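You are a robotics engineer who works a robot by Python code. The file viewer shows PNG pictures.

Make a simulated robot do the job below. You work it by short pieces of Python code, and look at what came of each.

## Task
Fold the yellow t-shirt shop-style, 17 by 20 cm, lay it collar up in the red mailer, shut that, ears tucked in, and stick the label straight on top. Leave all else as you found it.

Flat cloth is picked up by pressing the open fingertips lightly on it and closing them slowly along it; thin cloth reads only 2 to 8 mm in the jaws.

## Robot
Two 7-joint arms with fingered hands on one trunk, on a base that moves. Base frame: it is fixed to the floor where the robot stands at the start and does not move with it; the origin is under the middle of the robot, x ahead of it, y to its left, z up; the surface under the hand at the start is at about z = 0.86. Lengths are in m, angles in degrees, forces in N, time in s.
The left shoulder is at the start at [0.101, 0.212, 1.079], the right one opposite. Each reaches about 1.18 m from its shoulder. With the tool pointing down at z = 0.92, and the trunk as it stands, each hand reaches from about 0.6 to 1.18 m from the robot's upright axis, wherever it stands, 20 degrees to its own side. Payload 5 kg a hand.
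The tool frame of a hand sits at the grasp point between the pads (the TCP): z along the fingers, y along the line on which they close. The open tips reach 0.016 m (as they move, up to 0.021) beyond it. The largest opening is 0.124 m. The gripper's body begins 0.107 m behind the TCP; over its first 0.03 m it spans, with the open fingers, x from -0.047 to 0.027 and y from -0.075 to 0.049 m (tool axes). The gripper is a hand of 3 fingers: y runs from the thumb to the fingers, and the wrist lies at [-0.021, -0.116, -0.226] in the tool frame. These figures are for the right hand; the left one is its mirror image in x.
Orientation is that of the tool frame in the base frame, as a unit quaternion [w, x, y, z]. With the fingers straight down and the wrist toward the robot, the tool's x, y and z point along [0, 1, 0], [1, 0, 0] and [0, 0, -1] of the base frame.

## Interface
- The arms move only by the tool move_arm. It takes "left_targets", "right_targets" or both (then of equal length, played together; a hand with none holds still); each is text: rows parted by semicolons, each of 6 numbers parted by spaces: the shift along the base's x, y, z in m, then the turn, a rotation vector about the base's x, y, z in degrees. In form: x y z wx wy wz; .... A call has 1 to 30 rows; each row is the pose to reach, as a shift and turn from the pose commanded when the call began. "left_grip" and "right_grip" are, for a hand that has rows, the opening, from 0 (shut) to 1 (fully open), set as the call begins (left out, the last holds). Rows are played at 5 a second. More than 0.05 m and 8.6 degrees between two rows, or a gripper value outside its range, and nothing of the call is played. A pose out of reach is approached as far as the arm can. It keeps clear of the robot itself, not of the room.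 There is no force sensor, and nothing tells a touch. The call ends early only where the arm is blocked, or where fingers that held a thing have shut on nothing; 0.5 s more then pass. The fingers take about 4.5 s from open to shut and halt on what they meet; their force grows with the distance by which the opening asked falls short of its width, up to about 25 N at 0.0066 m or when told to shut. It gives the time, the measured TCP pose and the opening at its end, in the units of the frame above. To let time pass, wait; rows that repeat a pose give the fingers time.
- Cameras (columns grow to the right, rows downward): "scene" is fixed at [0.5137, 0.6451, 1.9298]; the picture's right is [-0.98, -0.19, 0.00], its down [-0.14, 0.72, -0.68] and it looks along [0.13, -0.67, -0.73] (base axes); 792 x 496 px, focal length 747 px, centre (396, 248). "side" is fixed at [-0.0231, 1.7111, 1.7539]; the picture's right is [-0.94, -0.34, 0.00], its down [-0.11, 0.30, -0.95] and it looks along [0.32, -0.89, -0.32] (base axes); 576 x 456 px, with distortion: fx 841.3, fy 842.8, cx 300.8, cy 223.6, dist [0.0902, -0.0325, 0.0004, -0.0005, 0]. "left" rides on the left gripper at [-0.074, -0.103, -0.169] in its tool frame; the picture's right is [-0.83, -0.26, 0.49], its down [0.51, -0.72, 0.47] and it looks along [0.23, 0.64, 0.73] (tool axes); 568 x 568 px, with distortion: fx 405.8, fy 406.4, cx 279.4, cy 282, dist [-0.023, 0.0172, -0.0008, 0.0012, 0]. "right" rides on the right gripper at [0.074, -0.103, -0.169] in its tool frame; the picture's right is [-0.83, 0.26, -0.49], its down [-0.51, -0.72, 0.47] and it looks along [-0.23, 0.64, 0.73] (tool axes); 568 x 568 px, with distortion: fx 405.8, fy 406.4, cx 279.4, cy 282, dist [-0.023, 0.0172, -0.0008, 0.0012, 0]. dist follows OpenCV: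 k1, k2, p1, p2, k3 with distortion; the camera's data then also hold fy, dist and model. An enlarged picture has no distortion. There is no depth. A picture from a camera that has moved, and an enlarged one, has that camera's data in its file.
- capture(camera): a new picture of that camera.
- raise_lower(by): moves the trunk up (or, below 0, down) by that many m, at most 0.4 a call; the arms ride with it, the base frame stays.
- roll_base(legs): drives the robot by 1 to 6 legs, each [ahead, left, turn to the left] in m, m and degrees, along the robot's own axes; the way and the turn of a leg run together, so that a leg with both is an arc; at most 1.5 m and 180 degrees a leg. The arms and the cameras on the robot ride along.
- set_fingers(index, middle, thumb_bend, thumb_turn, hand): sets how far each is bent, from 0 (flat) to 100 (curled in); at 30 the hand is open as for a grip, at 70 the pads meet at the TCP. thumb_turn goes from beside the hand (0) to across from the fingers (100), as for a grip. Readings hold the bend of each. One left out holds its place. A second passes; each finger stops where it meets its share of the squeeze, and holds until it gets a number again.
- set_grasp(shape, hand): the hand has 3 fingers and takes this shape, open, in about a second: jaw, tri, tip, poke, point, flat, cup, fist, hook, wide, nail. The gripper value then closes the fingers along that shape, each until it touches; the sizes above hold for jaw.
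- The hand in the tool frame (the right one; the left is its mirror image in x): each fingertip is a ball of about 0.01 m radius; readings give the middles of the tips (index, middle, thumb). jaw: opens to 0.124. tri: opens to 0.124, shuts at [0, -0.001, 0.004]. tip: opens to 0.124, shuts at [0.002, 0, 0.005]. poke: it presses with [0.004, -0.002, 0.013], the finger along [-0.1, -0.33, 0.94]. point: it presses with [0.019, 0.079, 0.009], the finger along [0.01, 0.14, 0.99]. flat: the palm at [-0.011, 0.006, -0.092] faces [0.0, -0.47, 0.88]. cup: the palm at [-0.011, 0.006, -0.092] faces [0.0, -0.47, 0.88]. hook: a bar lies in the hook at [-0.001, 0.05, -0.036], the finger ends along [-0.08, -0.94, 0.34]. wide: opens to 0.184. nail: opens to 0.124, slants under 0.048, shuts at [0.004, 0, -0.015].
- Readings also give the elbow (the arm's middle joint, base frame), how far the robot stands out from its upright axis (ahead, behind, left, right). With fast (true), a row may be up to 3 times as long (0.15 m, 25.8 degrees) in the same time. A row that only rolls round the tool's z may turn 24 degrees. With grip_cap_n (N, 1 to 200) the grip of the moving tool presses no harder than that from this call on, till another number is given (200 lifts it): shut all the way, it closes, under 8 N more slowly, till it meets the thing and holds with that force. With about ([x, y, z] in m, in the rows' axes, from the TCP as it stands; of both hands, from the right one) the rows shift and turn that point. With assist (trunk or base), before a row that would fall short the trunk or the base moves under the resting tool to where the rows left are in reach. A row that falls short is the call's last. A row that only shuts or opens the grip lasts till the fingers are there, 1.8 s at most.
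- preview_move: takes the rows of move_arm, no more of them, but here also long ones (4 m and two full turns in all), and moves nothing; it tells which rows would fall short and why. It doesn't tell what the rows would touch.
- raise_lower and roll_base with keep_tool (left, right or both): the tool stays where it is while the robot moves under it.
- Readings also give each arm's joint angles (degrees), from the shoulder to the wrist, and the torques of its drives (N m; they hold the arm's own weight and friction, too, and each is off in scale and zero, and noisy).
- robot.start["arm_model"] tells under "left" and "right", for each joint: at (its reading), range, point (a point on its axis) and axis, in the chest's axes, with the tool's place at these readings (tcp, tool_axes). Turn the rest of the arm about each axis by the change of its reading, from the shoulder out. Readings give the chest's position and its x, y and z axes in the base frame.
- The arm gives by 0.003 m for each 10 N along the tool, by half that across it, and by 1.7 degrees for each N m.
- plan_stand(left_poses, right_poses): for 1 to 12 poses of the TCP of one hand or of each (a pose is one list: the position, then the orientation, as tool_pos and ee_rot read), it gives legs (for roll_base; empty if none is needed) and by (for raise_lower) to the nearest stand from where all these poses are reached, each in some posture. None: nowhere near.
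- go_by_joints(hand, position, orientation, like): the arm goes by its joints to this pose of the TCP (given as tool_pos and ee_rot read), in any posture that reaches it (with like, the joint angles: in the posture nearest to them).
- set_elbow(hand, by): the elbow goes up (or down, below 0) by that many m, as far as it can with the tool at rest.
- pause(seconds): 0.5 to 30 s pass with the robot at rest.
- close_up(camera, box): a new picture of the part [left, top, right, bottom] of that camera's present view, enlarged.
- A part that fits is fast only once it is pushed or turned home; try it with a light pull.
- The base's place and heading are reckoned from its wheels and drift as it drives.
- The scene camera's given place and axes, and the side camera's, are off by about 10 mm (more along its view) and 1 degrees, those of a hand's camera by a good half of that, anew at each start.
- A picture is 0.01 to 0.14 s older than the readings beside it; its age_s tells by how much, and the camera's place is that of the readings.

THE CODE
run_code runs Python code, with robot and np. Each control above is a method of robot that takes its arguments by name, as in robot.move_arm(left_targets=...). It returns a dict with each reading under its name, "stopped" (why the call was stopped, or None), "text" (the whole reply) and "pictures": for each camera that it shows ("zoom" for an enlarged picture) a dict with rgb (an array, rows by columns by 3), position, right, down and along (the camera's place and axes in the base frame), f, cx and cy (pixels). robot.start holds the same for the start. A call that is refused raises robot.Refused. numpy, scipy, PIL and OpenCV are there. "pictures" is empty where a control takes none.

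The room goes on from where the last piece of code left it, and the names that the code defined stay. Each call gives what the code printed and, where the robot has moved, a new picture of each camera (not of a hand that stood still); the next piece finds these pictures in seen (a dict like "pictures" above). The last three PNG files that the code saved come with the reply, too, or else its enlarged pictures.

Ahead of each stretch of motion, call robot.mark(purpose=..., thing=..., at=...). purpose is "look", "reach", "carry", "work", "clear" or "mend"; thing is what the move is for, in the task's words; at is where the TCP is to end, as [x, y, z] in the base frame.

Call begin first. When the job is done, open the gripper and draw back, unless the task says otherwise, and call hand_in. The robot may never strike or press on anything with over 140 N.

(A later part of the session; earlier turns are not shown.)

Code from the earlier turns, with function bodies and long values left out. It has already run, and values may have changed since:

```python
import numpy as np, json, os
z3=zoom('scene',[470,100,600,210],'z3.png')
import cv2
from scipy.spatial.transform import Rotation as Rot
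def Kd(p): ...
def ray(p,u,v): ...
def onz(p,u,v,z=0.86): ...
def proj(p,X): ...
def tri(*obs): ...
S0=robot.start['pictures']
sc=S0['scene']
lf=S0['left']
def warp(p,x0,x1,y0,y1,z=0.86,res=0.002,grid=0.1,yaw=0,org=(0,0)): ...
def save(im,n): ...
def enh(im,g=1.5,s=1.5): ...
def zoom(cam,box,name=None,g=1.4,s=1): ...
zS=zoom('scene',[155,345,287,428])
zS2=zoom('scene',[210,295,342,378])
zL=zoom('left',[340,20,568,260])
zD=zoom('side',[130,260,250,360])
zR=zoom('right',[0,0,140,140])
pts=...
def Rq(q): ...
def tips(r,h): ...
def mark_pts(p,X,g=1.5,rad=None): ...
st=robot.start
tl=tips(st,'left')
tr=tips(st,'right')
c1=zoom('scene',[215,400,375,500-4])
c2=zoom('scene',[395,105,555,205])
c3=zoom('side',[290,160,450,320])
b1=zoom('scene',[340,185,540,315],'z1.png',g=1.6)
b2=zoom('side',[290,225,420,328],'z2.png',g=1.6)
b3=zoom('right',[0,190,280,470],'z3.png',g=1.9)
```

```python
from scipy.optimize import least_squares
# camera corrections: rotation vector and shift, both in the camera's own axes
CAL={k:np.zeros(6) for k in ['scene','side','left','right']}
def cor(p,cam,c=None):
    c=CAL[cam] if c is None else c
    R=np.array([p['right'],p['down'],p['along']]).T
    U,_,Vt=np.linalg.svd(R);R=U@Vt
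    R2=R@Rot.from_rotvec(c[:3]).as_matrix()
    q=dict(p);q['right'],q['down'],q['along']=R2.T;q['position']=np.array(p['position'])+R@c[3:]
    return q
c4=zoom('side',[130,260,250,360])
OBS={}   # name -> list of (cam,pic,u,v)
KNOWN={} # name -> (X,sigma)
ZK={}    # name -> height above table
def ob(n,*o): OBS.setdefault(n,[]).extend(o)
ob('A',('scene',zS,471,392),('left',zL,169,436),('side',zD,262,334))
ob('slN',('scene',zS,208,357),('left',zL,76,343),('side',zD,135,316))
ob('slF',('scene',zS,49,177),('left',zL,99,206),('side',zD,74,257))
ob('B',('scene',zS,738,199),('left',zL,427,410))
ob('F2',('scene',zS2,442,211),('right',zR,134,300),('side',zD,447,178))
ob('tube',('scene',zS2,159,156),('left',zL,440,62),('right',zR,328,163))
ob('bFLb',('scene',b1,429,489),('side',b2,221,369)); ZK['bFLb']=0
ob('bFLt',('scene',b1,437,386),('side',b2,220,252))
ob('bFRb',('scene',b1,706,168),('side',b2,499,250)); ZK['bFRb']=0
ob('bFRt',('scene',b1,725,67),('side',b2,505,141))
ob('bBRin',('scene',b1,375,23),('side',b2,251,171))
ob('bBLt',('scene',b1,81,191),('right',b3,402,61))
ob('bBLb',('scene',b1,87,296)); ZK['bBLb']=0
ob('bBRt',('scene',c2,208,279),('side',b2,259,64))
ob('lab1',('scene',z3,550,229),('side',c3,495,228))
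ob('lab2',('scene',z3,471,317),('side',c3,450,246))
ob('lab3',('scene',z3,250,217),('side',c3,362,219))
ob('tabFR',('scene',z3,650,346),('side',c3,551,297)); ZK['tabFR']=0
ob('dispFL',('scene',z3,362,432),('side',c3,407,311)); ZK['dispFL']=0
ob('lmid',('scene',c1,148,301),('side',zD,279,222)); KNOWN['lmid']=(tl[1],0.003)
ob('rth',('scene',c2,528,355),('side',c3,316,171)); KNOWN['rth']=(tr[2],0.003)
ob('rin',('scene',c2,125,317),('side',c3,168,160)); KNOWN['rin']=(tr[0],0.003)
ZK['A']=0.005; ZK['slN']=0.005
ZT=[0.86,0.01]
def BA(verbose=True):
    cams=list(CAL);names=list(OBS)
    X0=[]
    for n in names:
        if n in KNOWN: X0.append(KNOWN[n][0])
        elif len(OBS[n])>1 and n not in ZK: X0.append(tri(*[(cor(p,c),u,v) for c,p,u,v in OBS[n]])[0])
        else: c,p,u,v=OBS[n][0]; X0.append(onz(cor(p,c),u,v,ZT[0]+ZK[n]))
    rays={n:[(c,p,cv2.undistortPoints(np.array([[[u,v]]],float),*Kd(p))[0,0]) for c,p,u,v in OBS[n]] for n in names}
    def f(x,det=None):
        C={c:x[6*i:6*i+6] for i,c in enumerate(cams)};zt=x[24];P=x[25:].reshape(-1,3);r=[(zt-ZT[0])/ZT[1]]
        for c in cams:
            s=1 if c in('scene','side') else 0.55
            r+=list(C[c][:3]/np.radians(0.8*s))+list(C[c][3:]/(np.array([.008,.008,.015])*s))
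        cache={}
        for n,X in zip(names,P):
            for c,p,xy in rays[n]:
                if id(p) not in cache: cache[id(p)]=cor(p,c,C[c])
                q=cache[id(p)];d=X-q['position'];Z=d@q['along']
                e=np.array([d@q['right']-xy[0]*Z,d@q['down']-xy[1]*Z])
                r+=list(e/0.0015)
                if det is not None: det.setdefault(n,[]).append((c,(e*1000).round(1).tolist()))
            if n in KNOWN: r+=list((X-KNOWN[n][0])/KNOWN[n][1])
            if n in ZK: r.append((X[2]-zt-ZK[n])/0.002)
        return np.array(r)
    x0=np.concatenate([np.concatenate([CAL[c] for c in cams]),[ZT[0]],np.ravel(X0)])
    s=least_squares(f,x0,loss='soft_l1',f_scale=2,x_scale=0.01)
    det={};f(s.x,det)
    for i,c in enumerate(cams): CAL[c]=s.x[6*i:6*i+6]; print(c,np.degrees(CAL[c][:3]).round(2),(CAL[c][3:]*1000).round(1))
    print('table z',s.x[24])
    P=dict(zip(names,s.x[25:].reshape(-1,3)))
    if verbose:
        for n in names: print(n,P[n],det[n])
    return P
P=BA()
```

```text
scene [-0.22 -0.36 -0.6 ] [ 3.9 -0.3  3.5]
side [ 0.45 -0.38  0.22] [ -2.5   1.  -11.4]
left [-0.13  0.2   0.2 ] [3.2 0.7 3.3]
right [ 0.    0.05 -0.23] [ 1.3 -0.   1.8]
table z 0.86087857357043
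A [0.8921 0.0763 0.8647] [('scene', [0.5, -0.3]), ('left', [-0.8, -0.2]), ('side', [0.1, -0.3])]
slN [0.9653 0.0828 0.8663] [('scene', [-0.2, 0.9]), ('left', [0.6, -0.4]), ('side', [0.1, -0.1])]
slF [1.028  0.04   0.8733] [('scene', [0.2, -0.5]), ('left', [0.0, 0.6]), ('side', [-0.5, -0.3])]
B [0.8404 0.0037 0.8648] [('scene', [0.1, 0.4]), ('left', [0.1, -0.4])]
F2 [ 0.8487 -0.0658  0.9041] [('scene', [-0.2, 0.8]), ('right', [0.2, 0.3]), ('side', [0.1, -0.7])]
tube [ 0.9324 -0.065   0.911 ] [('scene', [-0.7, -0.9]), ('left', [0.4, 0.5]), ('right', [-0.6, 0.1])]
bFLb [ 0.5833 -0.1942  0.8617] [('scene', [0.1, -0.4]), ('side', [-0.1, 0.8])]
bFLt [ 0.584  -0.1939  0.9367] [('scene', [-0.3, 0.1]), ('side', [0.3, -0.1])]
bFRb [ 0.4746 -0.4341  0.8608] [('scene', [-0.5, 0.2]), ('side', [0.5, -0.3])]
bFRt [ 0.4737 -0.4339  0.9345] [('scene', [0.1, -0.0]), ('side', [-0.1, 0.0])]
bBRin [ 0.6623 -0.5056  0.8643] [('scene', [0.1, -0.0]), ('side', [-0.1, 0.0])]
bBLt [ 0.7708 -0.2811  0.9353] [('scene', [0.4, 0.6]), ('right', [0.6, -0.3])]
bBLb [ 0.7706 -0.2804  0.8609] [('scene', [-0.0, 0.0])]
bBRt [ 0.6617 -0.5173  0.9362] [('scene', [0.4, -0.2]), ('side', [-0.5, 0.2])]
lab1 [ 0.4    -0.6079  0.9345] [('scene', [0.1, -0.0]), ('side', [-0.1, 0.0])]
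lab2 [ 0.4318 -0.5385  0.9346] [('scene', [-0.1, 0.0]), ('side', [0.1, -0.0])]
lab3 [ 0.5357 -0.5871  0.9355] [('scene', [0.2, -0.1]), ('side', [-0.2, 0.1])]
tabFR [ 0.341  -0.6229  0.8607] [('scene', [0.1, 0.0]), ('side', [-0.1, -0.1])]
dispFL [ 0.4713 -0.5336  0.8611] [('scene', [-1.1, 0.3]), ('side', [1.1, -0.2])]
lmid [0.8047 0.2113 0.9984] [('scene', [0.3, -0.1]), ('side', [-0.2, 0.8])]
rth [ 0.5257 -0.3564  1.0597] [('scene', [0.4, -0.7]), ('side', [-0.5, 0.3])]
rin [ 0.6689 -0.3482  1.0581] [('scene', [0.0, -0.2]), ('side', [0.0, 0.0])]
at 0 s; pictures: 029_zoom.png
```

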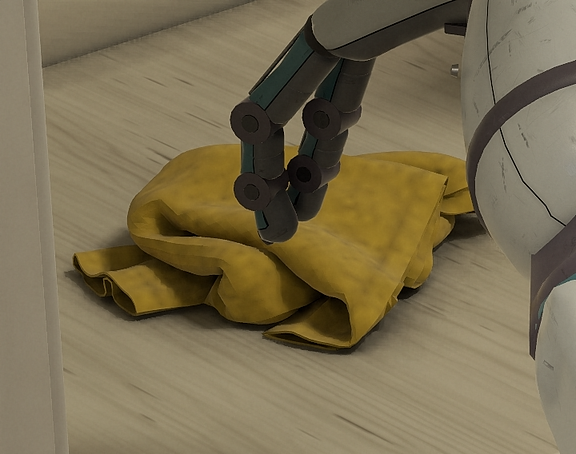

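```python
YAW=-24.7
eu=np.array([np.cos(np.radians(YAW)),np.sin(np.radians(YAW)),0]); ev=np.array([-eu[1],eu[0],0]); ez=np.array([0,0,1.])
def T(u,v,z=0): return u*eu+v*ev+z*ez
def uv(X): X=np.array(X); return np.array([X@eu,X@ev,X[2]])
for n in ['bFLb','bFRb','bBLb','bBRt','tabFR','lab1','lab2','lab3','A','B']: print(n,uv(P[n]))
scC=cor(sc,'scene');sdC=cor(S0['side'],'side');lfC=cor(lf,'left')
print('BL',uv(onz(lfC,251,54,.861)),'FL',uv(onz(sdC,146,413,.861)))
# shelf front edge: line at const u,z seen in both cameras
def lineuz(obs):
    def f(x):
        r=[]
        for p,a,b in obs:
            o,d=ray(p,a,b);o=uv(o);d=uv(d);n=np.array([d[2],-d[0]]);n/=np.linalg.norm(n);r.append(n@(x-o[[0,2]]))
        return r
    s=least_squares(f,[1,1.4]);return s.x,s.fun
print('shelf',lineuz([(scC,0,113),(scC,190,0),(sdC,125,86),(sdC,372,52)]))
print('A4',uv(onz(scC,346,241,.861)),uv(onz(scC,233,181,.861)))
def curve3d(pa,ca,pb,cb):
    cb=np.array(cb,float);t=np.linspace(0,len(cb)-1,300)
    cbi=np.stack([np.interp(t,range(len(cb)),cb[:,i]) for i in (0,1)],1)
    out=[]
    for a in ca:
        res=[tri((pa,*a),(pb,*b)) for b in cbi]
        X,e=min(res,key=lambda r:r[1][0]);out.append(list(X)+[e[0]])
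    return np.array(out)
print(curve3d(cor(zL,'left'),[(233,513),(232,470),(220,420),(205,360),(185,290),(165,240)],cor(zD,'side'),[(347,302),(325,292),(305,283),(285,262),(240,235),(190,220),(160,205)]))
print('flap',[onz(cor(zL,'left'),*a,0.866).round(3) for a in [(169,436),(190,490),(232,527),(205,421),(220,420)]])
print('flap side',[onz(cor(zD,'side'),*a,0.866).round(3) for a in [(262,334),(310,345),(350,346),(322,297)]])
zoom('side',[175,305,225,345],'z1.png',g=1.6)
zoom('side',[130,290,190,340],'z2.png',g=1.6);
```

```text
bFLb [0.6111 0.0673 0.8617]
bFRb [ 0.6126 -0.1961  0.8608]
bBLb [0.8173 0.0672 0.8609]
bBRt [ 0.8173 -0.1935  0.9362]
tabFR [ 0.5701 -0.4234  0.8607]
lab1 [ 0.6174 -0.3851  0.9345]
lab2 [ 0.6173 -0.3088  0.9346]
lab3 [ 0.732  -0.3096  0.9355]
A [0.7786 0.4421 0.8647]
B [0.7619 0.3545 0.8648]
BL [1.1904 0.6837 0.861 ] FL [0.5473 0.7154 0.861 ]
shelf (array([0.9096, 1.4531]), array([-0.004 ,  0.0041, -0.0006,  0.0005]))
A4 [0.8732 0.0378 0.861 ] [1.1772 0.0439 0.861 ]
[[0.8338 0.0784 0.8894 0.0063]
 [0.8437 0.0696 0.8876 0.0004]
 [0.8641 0.0625 0.8889 0.    ]
 [0.886  0.0548 0.896  0.    ]
 [0.9151 0.0456 0.903  0.0001]
 [0.9438 0.0389 0.9045 0.0001]]
flap [array([0.89 , 0.076, 0.866]), array([0.862, 0.082, 0.866]), array([0.838, 0.078, 0.866]), array([0.887, 0.062, 0.866]), array([0.884, 0.058, 0.866])]
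flap side [array([0.891, 0.079, 0.866]), array([0.86 , 0.083, 0.866]), array([0.84 , 0.077, 0.866]), array([0.882, 0.027, 0.866])]
at 0 s; pictures: z1.png, z2.png
```

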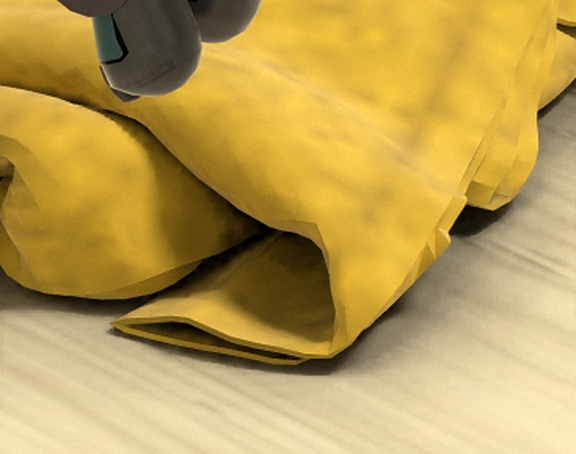

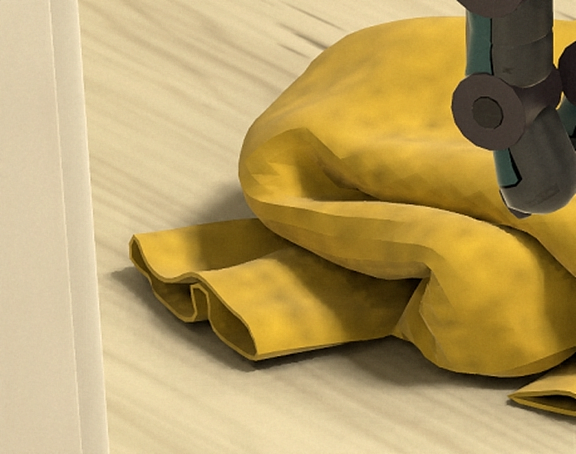

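```python
from scipy.spatial.transform import Slerp
from scipy.interpolate import PchipInterpolator
R0=Rot.from_matrix(np.array([[0,1,0],[1,0,0],[0,0,-1.]]).T)
def ori(yaw=0,pitch=0,roll=0):
    # pitch>0: fingers point ahead; roll>0: fingers point to the left
    return Rot.from_euler('z',yaw,degrees=True)*Rot.from_euler('x',roll,degrees=True)*Rot.from_euler('y',-pitch,degrees=True)*R0
CMD={h:(np.array(st[h+'_tool_pos']),Rq(st[h+'_ee_rot'])) for h in('left','right')}
LAST=st; LOG=[]
def path(h,wps,n=None,v=0.04,w=7.0,ease=True):
    ps=[CMD[h][0]]+[np.array(p,float) for p,_ in wps]; rs=[CMD[h][1]]
    for _,r in wps: rs.append(rs[-1] if r is None else r)
    d=[max(np.linalg.norm(ps[i+1]-ps[i])/v,np.degrees((rs[i+1]*rs[i].inv()).magnitude())/w,1e-3) for i in range(len(wps))]
    s=np.concatenate([[0],np.cumsum(d)])
    need=int(np.ceil(s[-1]*(1.15 if ease else 1)+(1 if ease and s[-1]>1 else 0)))
    if n is None: return need
    t=np.arange(1,n+1)/n
    if ease and n>2:
        a=min(0.3,2.0/n); vm=1/(1-a)
        t=np.where(t<a,vm*t*t/(2*a),np.where(t>1-a,1-vm*(1-t)**2/(2*a),vm*(t-a/2)))
    t=np.clip(t*s[-1],0,s[-1])
    pp=PchipInterpolator(s,np.array(ps))(t); rr=Slerp(s,Rot.concatenate(rs))(t)
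    return [(pp[i],rr[i]) for i in range(n)]
def rows(h,poses):
    p0,r0=CMD[h]
    return '; '.join(' '.join('%.5f'%x for x in list(p-p0)+list(np.degrees((r*r0.inv()).as_rotvec()))) for p,r in poses)
def report(r,hs=('left','right')):
    if r.get('stopped'): print('STOPPED:',r['stopped'])
    for h in hs:
        p=np.array(r[h+'_tool_pos']);e=np.degrees((Rq(r[h+'_ee_rot'])*CMD[h][1].inv()).as_rotvec())
        print(h,'t=%.1f'%r['time'],p,'err mm',((p-CMD[h][0])*1000).round(1),'deg',e.round(1),'w',r[h+'_width'],'elbow uv',uv(r[h+'_elbow']).round(2),'q',r[h+'_joint angles'])
def play(L=None,R=None,lg=None,rg=None,quiet=False,**kw):
    global LAST
    pl={h:p for h,p in(('left',L),('right',R)) if p}
    n=len(next(iter(pl.values())))
    for i in range(0,n,30):
        a=dict(kw)
        for h,p in pl.items(): a[h+'_targets']=rows(h,p[i:i+30])
        if lg is not None: a['left_grip']=float(lg)
        if rg is not None: a['right_grip']=float(rg)
        r=robot.move_arm(**a)
        for h,p in pl.items(): CMD[h]=p[i:i+30][-1]
        LAST=r; LOG.append({k:v for k,v in r.items() if k!='pictures'})
        if r.get('stopped'): break
    if not quiet or r.get('stopped'): report(r,list(pl))
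    extra=[l for l in r['text'].split('\n') if not l.split(':')[0] in r]
    if extra: print('TEXT:',extra)
    return r
def plan(L=None,R=None,n=None,**k):
    if n is None: n=max(path(h,p,None,**k) for h,p in(('left',L),('right',R)) if p)
    return (path('left',L,n,**k) if L else None),(path('right',R,n,**k) if R else None)
def go(L=None,R=None,lg=None,rg=None,n=None,v=0.04,w=7.0,ease=True,**kw):
    a,b=plan(L,R,n,v=v,w=w,ease=ease)
    return play(a,b,lg,rg,**kw)
def prev(L=None,R=None,n=None):
    a,b=plan(L,R,n)
    if n is None and len(a or b)>30: a,b=plan(L,R,30)
    k={}
    if a:k['left_targets']=rows('left',a)
    if b:k['right_targets']=rows('right',b)
    print(robot.preview_move(**k)['text'])
def sync(h,r=None):
    r=r or LAST; CMD[h]=(np.array(r[h+'_tool_pos']),Rq(r[h+'_ee_rot']))
def G(w): return float(np.clip(w/0.124,0,1))
def cap(cam): return cor(robot.capture(camera=cam)['pictures'][cam],cam)
def zc_(cam,box,name=None,g=1.4): return cor(zoom(cam,box,name,g),cam)
def zat(cam,X,half,name=None,g=1.4):
    # enlarged picture round a 3D point; half = half width in m
    p=cap(cam);u,v=proj(p,X)[0];H,W=p['rgb'].shape[:2];k=half*p['f']/np.dot(np.array(X)-p['position'],p['along'])
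    a=min(k,W/2);b=a*H/W;u=np.clip(u,a,W-a);v=np.clip(v,b,H-b)
    return zc_(cam,[u-a,v-b,u+a,v+b],name,g)
robot.mark(purpose='reach',thing='hem corner of the yellow t-shirt',at=[0.8705,0.070,0.883])
r=go(L=[([0.85,0.135,0.93],ori(0)),([0.8705,0.108,0.896],ori(0))],lg=G(0.03),n=12)
print(r['text'])
zat('side',[0.87,0.09,0.885],0.07,'z1.png');zat('scene',[0.87,0.09,0.885],0.09,'z2.png');
```

```text
left t=2.8 [0.8708 0.1075 0.8963] err mm [ 0.3 -0.5  0.3] deg [0.1 0.1 0.2] w 0.0294 elbow uv [0.26 0.63 0.99] q [111.1, 35.4, -63.3, 97.4, 48.8, -87.3, 52.9]
time: 2.8
left_tool_pos: [0.8708, 0.1075, 0.8963]
left_ee_rot: [-0.001, 0.706, 0.708, 0.0]
left_width: 0.0294
left_shape: jaw
left_bend: [60.0, 60.0, 60.0, 100.0]
left_fingertips: [[-0.008, 0.0237, 0.0051], [0.0149, 0.0256, 0.0044], [0.0, -0.0253, 0.0028]]
left_joint angles: [111.1, 35.4, -63.3, 97.4, 48.8, -87.3, 52.9]
left_joint torques: [45.65, 2.59, 17.19, 5.32, -0.69, 0.72, 0.14]
left_elbow: [0.4988, 0.463, 0.9861]
right_tool_pos: [0.5981, -0.3573, 1.0629]
right_ee_rot: [0.004, 0.709, 0.705, -0.001]
right_width: 0.1237
right_shape: jaw
right_bend: [30.0, 30.0, 30.0, 97.0]
right_fingertips: [[0.0089, 0.0707, 0.0044], [-0.015, 0.0722, 0.0047], [-0.0005, -0.0718, 0.002]]
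right_joint angles: [39.8, 116.4, 13.6, 128.7, 93.4, -59.2, 48.8]
right_joint torques: [15.38, 23.54, 14.75, -9.98, -0.53, 1.05, 0.09]
right_elbow: [0.1229, -0.636, 1.3009]
left joints allow a turn about the tool's z of: [200.0, -140.0]
trunk travel left (down, up): [-0.267, 0.296]
robot x, y, heading: [-0.0015, 0.0005, -0.1]
stands out: [0.94, 0.3, 0.56, 0.73]
chest position: [0.0846, -0.0002, 1.091]
chest axes: [[0.8037, 0.0001, -0.595], [-0.0001, 1.0, 0.0], [0.595, 0.0, 0.8037]]
at 3 s; pictures: scene, left, side, z1.png, z2.png
```

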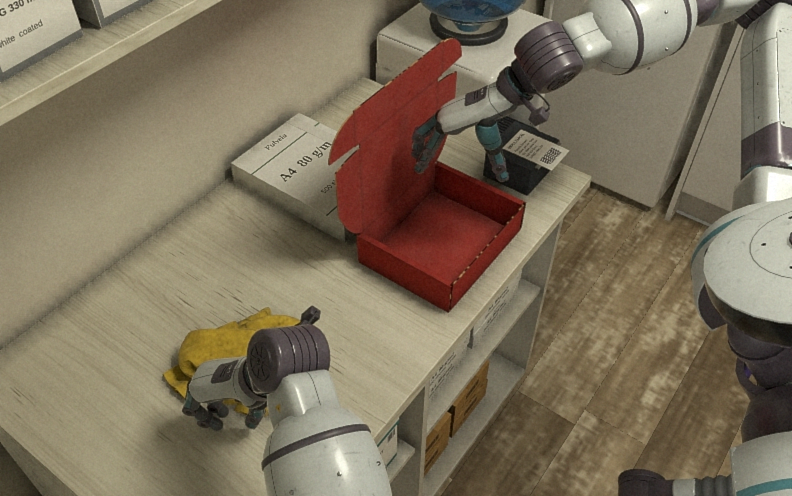

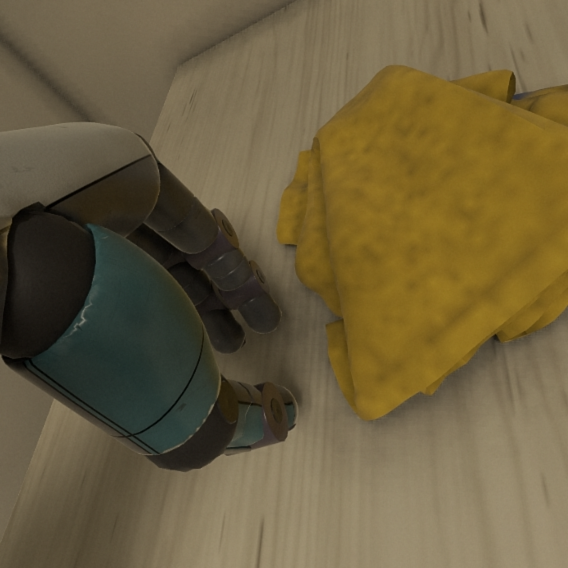

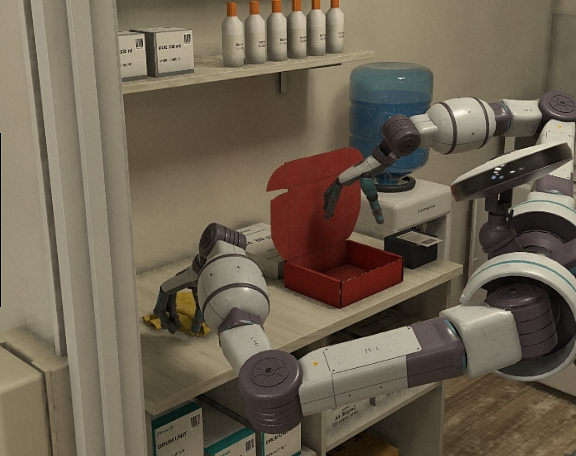

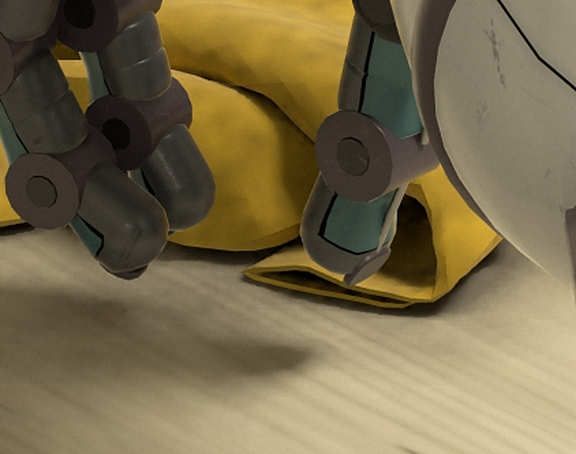

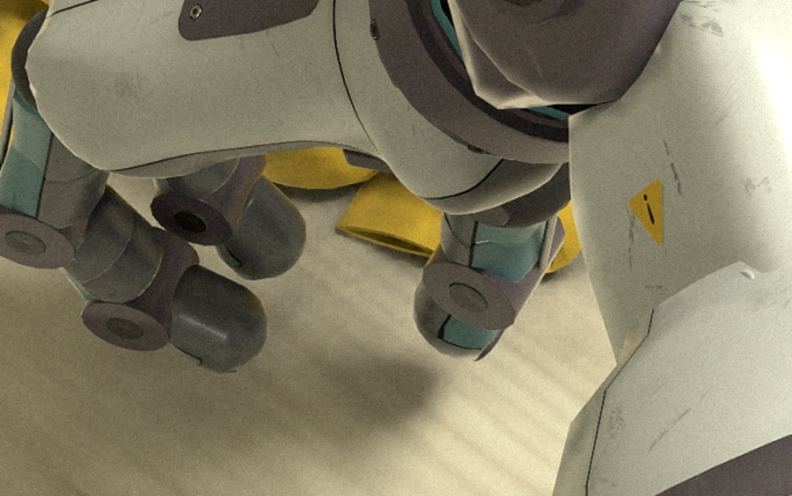

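```python
def zraw(cam,X,half):
    p=cap(cam);u,v=proj(p,X)[0];H,W=p['rgb'].shape[:2];k=half*p['f']/np.dot(np.array(X)-p['position'],p['along'])
    a=min(k,W/2);b=a*H/W;u=np.clip(u,a,W-a);v=np.clip(v,b,H-b)
    return zoom(cam,[u-a,v-b,u+a,v+b])
a=zraw('side',[0.87,0.09,0.885],0.07);b=zraw('scene',[0.87,0.09,0.885],0.09);c=zraw('left',[0.87,0.09,0.885],0.06)
tl=tips(LAST,'left');print(tl)
save(mark_pts(cor(a,'side'),tl,rad=0.01),'z1.png');save(mark_pts(cor(b,'scene'),tl,rad=0.01),'z2.png');save(mark_pts(cor(c,'left'),list(tl)+[P['A']],rad=0.01,g=1.8),'z3.png')
for i,(pa,pb) in enumerate([((177,192),(262,236)),((128,235),(222,328)),((340,237),(458,315))]):
    X,e=tri((cor(a,'side'),*pa),(cor(b,'scene'),*pb));print(X,e,((X-tl[i])*1000).round(1))
```

```text
[[0.8945 0.0996 0.8912]
 [0.8964 0.1225 0.8919]
 [0.8455 0.1074 0.8935]]
[0.8973 0.0979 0.8947] [0.0003, 0.0003] [ 2.7 -1.6  3.6]
[0.8981 0.1212 0.8936] [0.0003, 0.0003] [ 1.7 -1.3  1.7]
[0.8474 0.1085 0.8954] [0.0, 0.0] [1.9 1.  1.9]
at 3 s; pictures: z1.png, z2.png, z3.png
```

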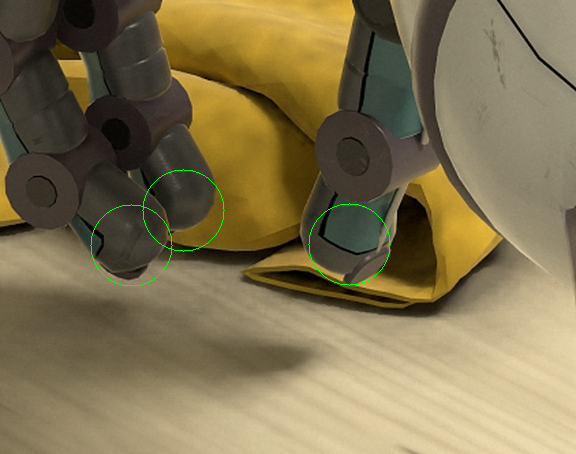

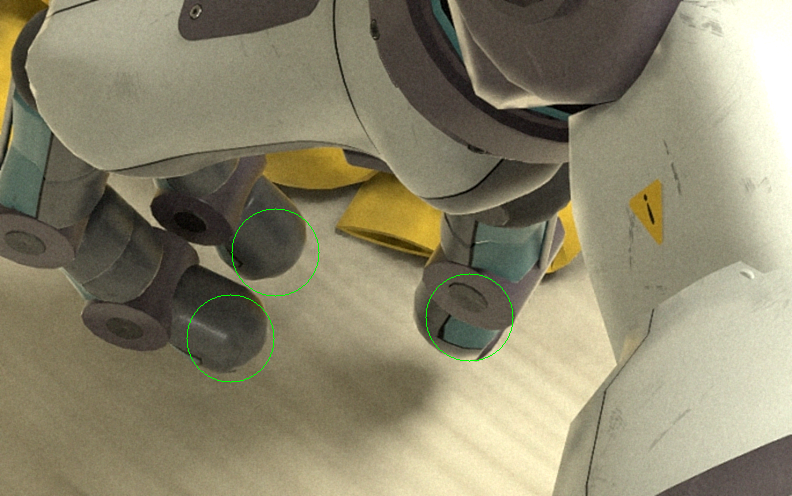

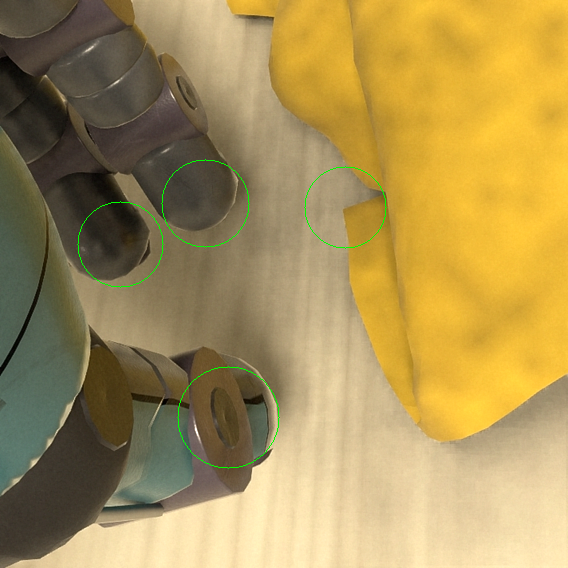

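```python
def tq(h,r=None): return np.array((r or LAST)[h+'_joint torques'])
r=go(L=[([0.869,0.092,0.886],ori(0,2)),([0.869,0.070,0.884],ori(0,2)),([0.869,0.067,0.8755],ori(0,2))],n=8)
print(tq('left'),r['left_fingertips'])
zat('side',[0.87,0.07,0.885],0.07,'z1.png');zat('left',[0.87,0.07,0.875],0.06,'z2.png',g=1.8);
```

```text
left t=4.7 [0.8692 0.0669 0.8768] err mm [ 0.2 -0.1  1.3] deg [-0.1 -0.2  0.2] w 0.0297 elbow uv [0.28 0.61 0.98] q [110.3, 32.6, -65.4, 98.3, 44.7, -86.4, 57.0]
[43.69  1.91 16.4   5.54 -0.47  0.61  0.25] [[-0.008, 0.0237, 0.0051], [0.0149, 0.0256, 0.0044], [0.0, -0.0253, 0.0028]]
at 5 s; pictures: scene, left, side, z1.png, z2.png
```

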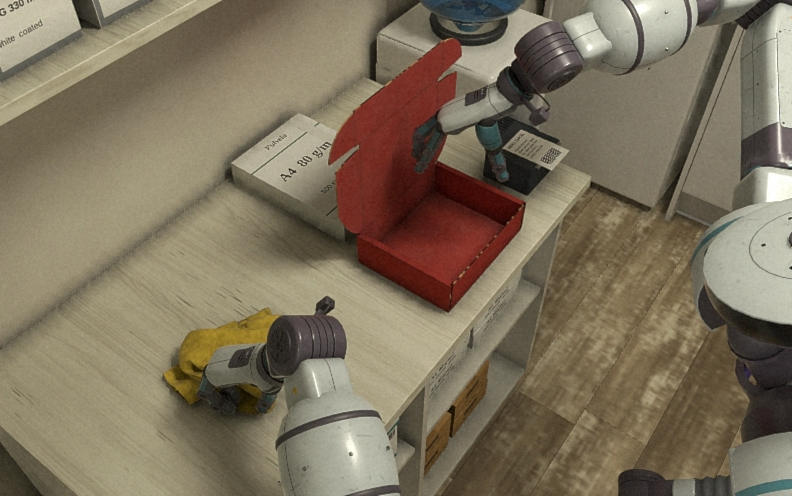

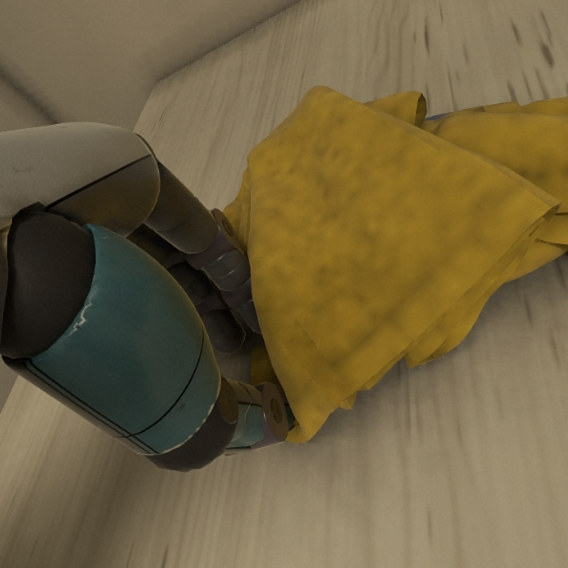

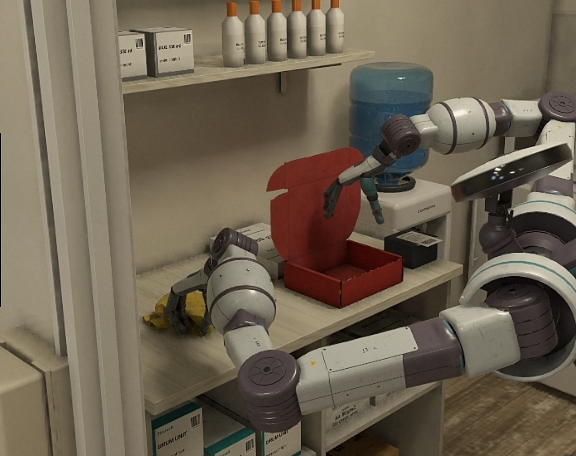

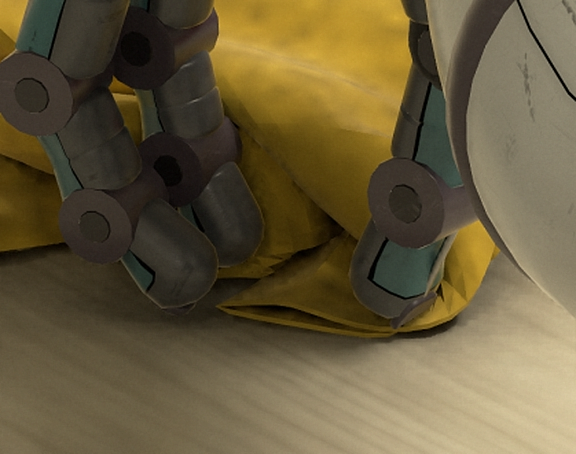

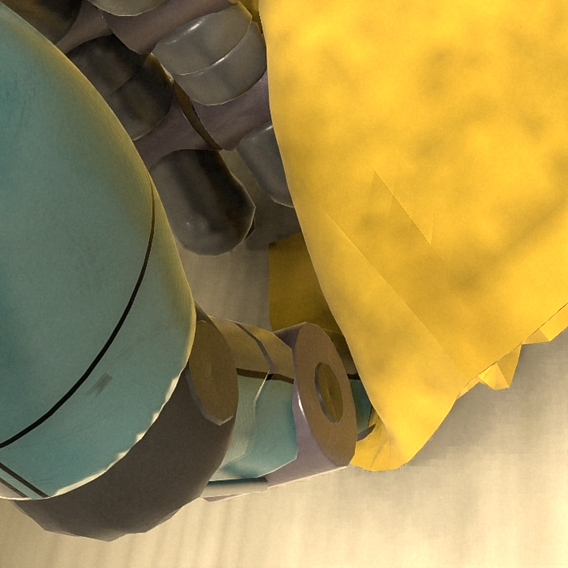

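```python
r=go(L=[([0.877,0.067,0.8755],ori(0,2))],lg=0,n=7,ease=False)
print(tq('left'),r['left_fingertips'],r['left_bend'])
zat('side',[0.87,0.07,0.885],0.07,'z1.png');zat('left',[0.87,0.07,0.875],0.06,'z2.png',g=1.8);
```

```text
left t=6.6 [0.8763 0.0667 0.8769] err mm [-0.7 -0.3  1.4] deg [-0.1 -0.   0.2] w 0.0 elbow uv [0.28 0.61 0.98] q [110.4, 32.1, -65.3, 97.0, 44.7, -85.8, 56.2]
[43.56  1.69 16.58  3.95 -0.41  0.38  0.11] [[-0.0047, 0.0057, 0.0055], [0.0147, -0.0018, 0.002], [0.0032, -0.0116, 0.0029]] [69.0, 73.0, 70.0, 100.0]
at 7 s; pictures: scene, left, side, z1.png, z2.png
```

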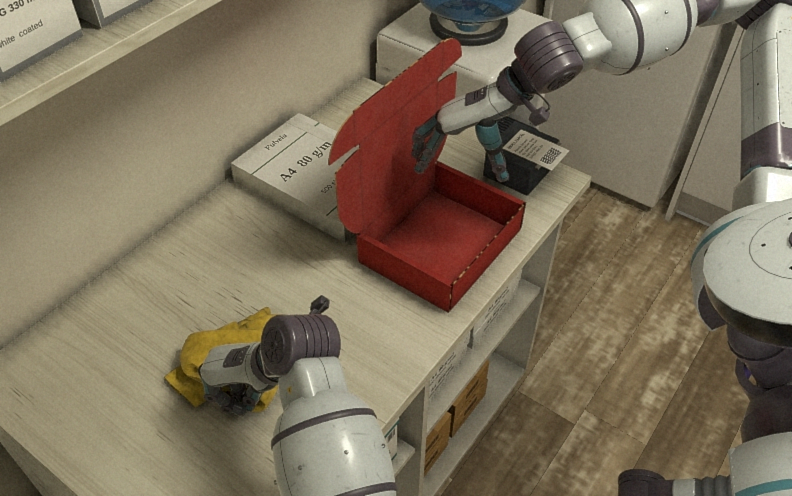

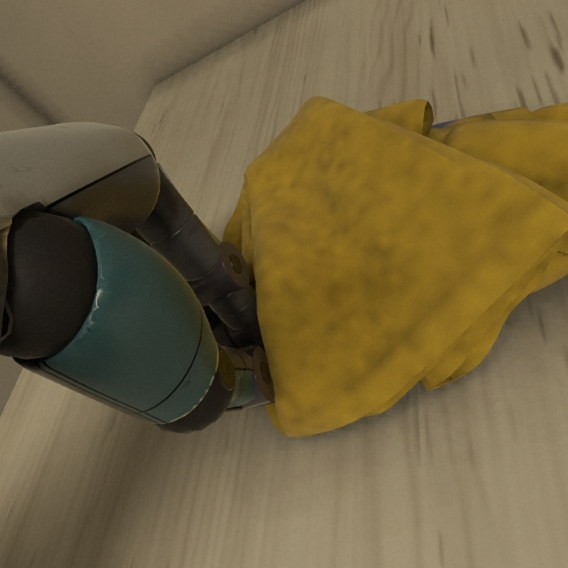

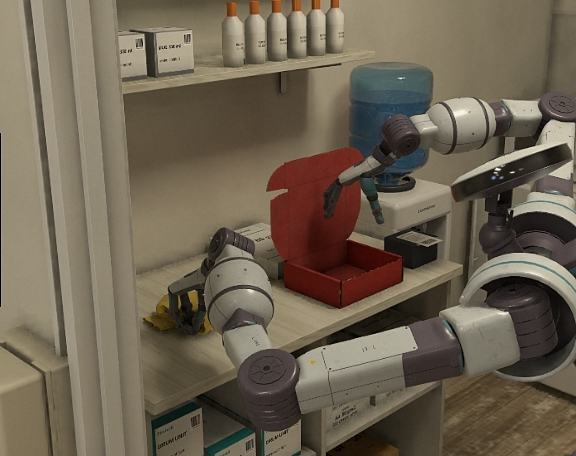

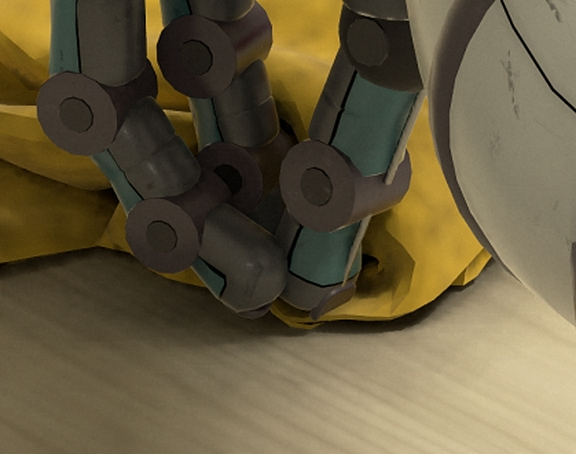

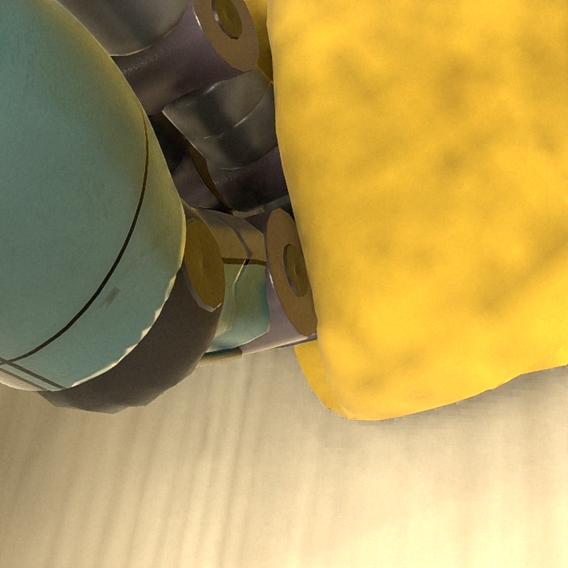

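```python
robot.mark(purpose='work',thing='lift the yellow t-shirt by its hem corner',at=[0.872,0.08,0.915])
r=go(L=[([0.874,0.078,0.912],ori(0,2))],n=5)
print(tq('left'),r['left_fingertips'],r['left_bend'])
zat('side',[0.87,0.07,0.895],0.07,'z1.png');zat('left',[0.87,0.07,0.90],0.06,'z2.png',g=1.8);
```

```text
left t=8.2 [0.8741 0.0784 0.9119] err mm [ 0.1  0.4 -0.1] deg [-0.2 -0.1  0.2] w 0.0 elbow uv [0.28 0.62 0.99] q [112.8, 33.0, -64.2, 97.4, 47.2, -87.7, 55.2]
[45.85  1.06 16.7   3.21 -0.64  0.54  0.17] [[-0.0111, 0.0022, 0.0044], [0.0147, -0.0018, 0.002], [0.0034, -0.0091, 0.0027]] [70.0, 73.0, 70.0, 100.0]
at 8 s; pictures: scene, left, side, z1.png, z2.png
```

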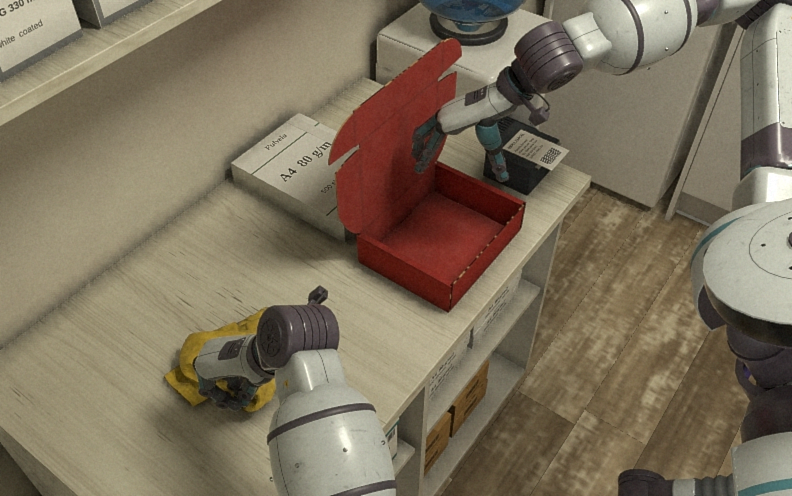

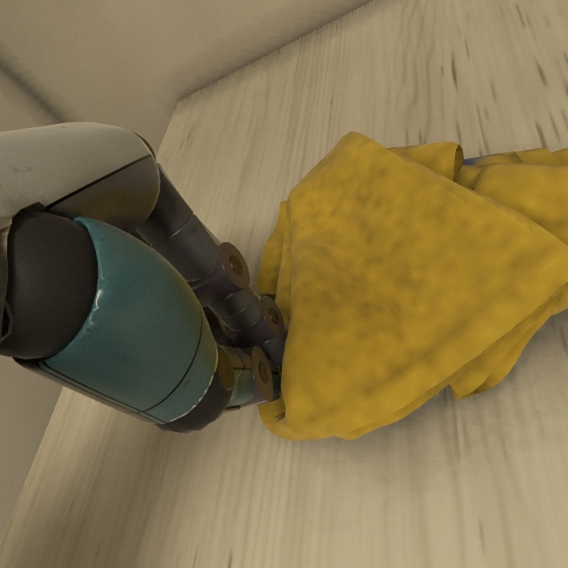

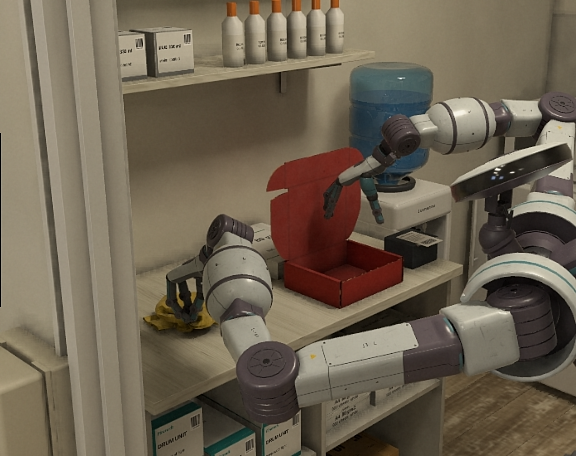

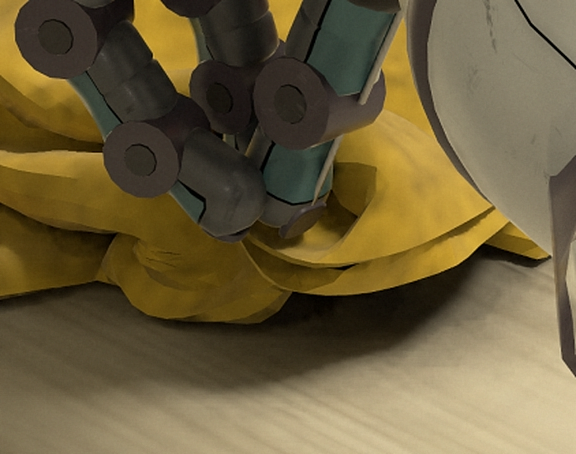

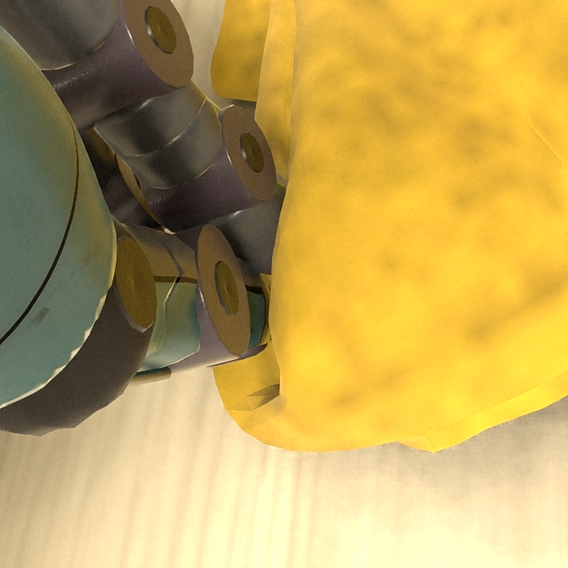

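```python
robot.mark(purpose='work',thing='lift the yellow t-shirt so it hangs open',at=[0.83,0.08,1.30])
L=[([0.865,0.085,1.05],ori(-5,10)),([0.83,0.08,1.30],ori(-15,35))]
R=[([0.60,-0.30,1.075],ori(10,10)),([0.68,-0.19,1.08],ori(35,40))]
prev(L,R)
r=go(L,R,n=20,rg=G(0.07))
print(r['left_fingertips'])
```

```text
every row is in reach
left fingertips at the last pose, as now bent (base frame): [[0.832, 0.068, 1.297], [0.834, 0.094, 1.298], [0.825, 0.084, 1.292]]
right fingertips at the last pose, as now bent (base frame): [[0.721, -0.15, 1.123], [0.737, -0.169, 1.123], [0.636, -0.221, 1.032]]
left t=12.8 [0.8304 0.0799 1.2997] err mm [ 0.4 -0.1 -0.3] deg [-0.2  0.2 -0.1] w 0.0 elbow uv [0.26 0.64 1.13] q [130.9, 36.5, -50.7, 104.2, 50.0, -80.0, 43.1]
right t=12.8 [ 0.6798 -0.1899  1.0796] err mm [-0.2  0.1 -0.4] deg [-0.1  0.   0. ] w 0.0703 elbow uv [ 0.46 -0.52  1.21] q [10.5, 107.1, 34.2, 133.3, 42.7, -17.7, 65.9]
[[-0.0101, 0.0013, 0.004], [0.0147, -0.0018, 0.002], [0.0034, -0.0091, 0.0027]]
at 13 s; pictures: scene, right, left, side
```

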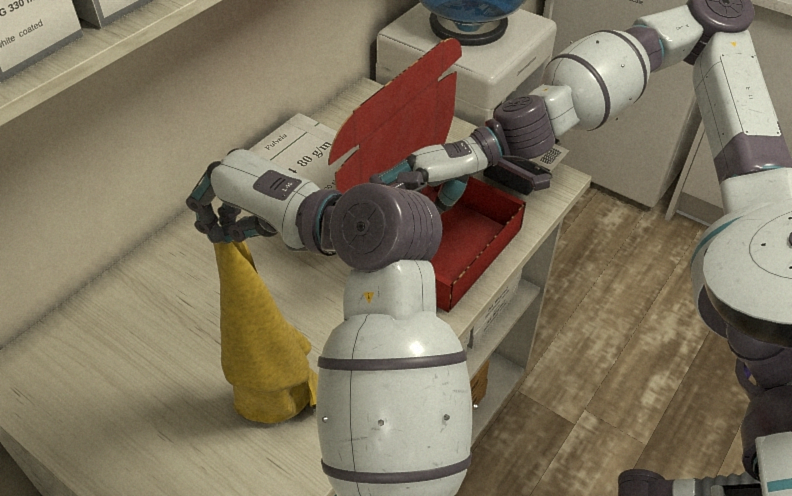

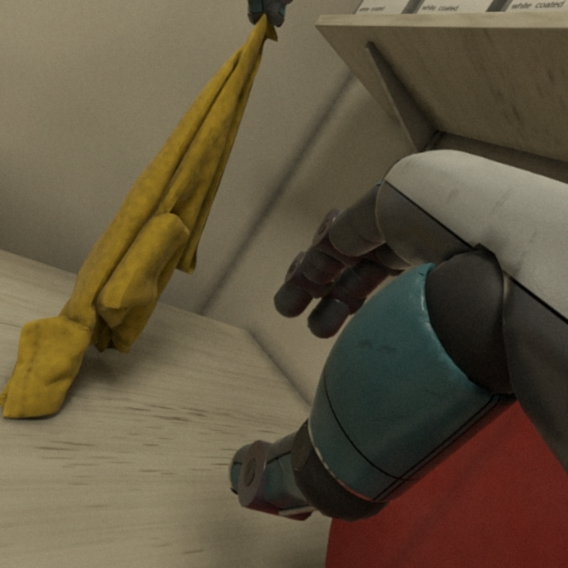

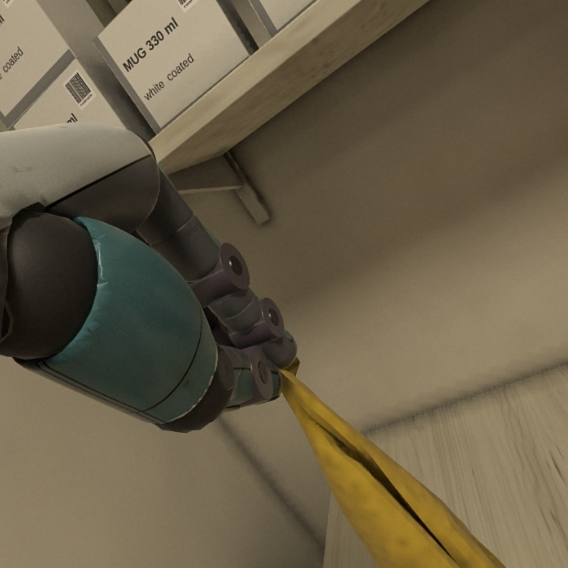

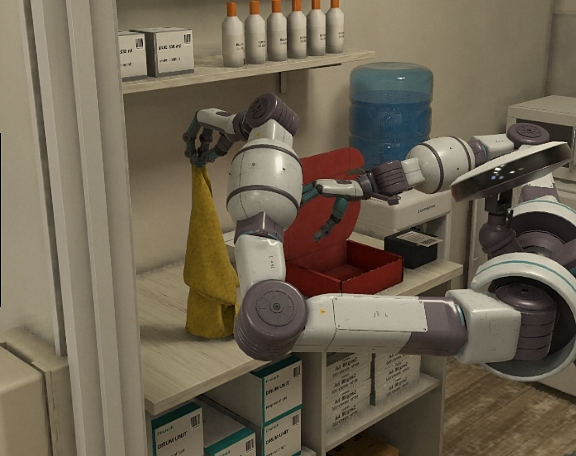

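```python
a=zc_('right',[0,130,300,430],'z1.png',g=1.9)
b=zc_('side',[110,150,350,340],'z2.png',g=1.7)
c=zc_('right',[130,0,330,200],'z3.png',g=1.9)
```

```text
at 16 s; pictures: z1.png, z2.png, z3.png
```

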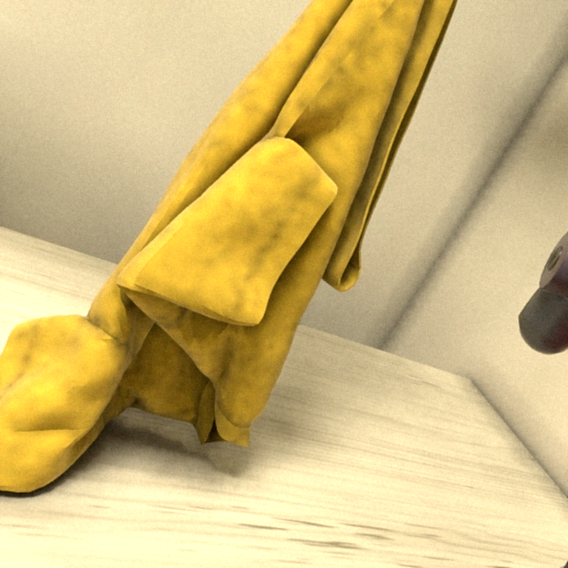

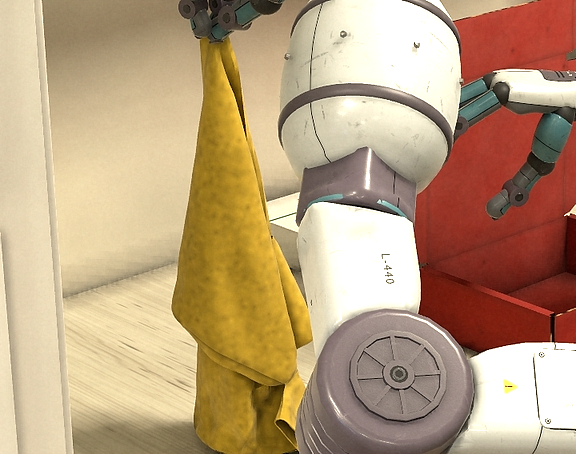

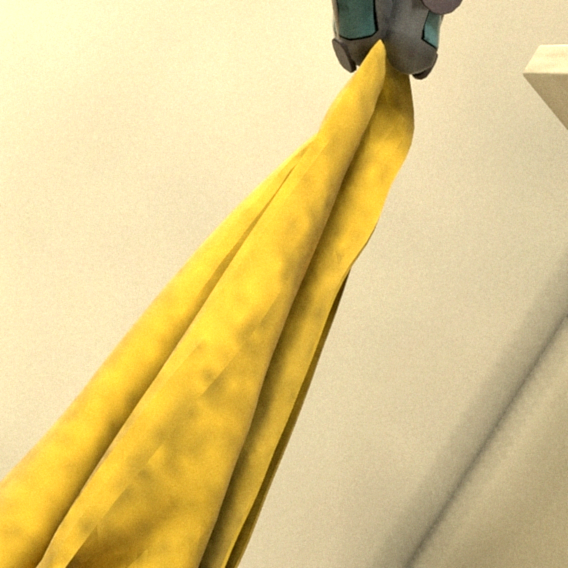

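```python
a=zc_('right',[140,205,240,305],'z1.png',g=1.9)
b=zc_('side',[160,245,260,335],'z2.png',g=1.7)
c=zc_('scene',[170,300,360,430],'z3.png',g=1.7)
a0=cap('right');b0=cap('side');c0=cap('scene')
print(tri((a0,187,274),(b0,183,280)), tri((a0,187,274),(c0,222,368)), tri((c0,222,368),(b0,183,280)))
```

```text
(array([0.9098, 0.0442, 1.0013]), [0.0117, 0.0117]) (array([0.906 , 0.0594, 0.9962]), [0.0241, 0.0241]) (array([0.8806, 0.0909, 1.0112]), [0.0001, 0.0001])
at 16 s; pictures: z1.png, z2.png, z3.png
```

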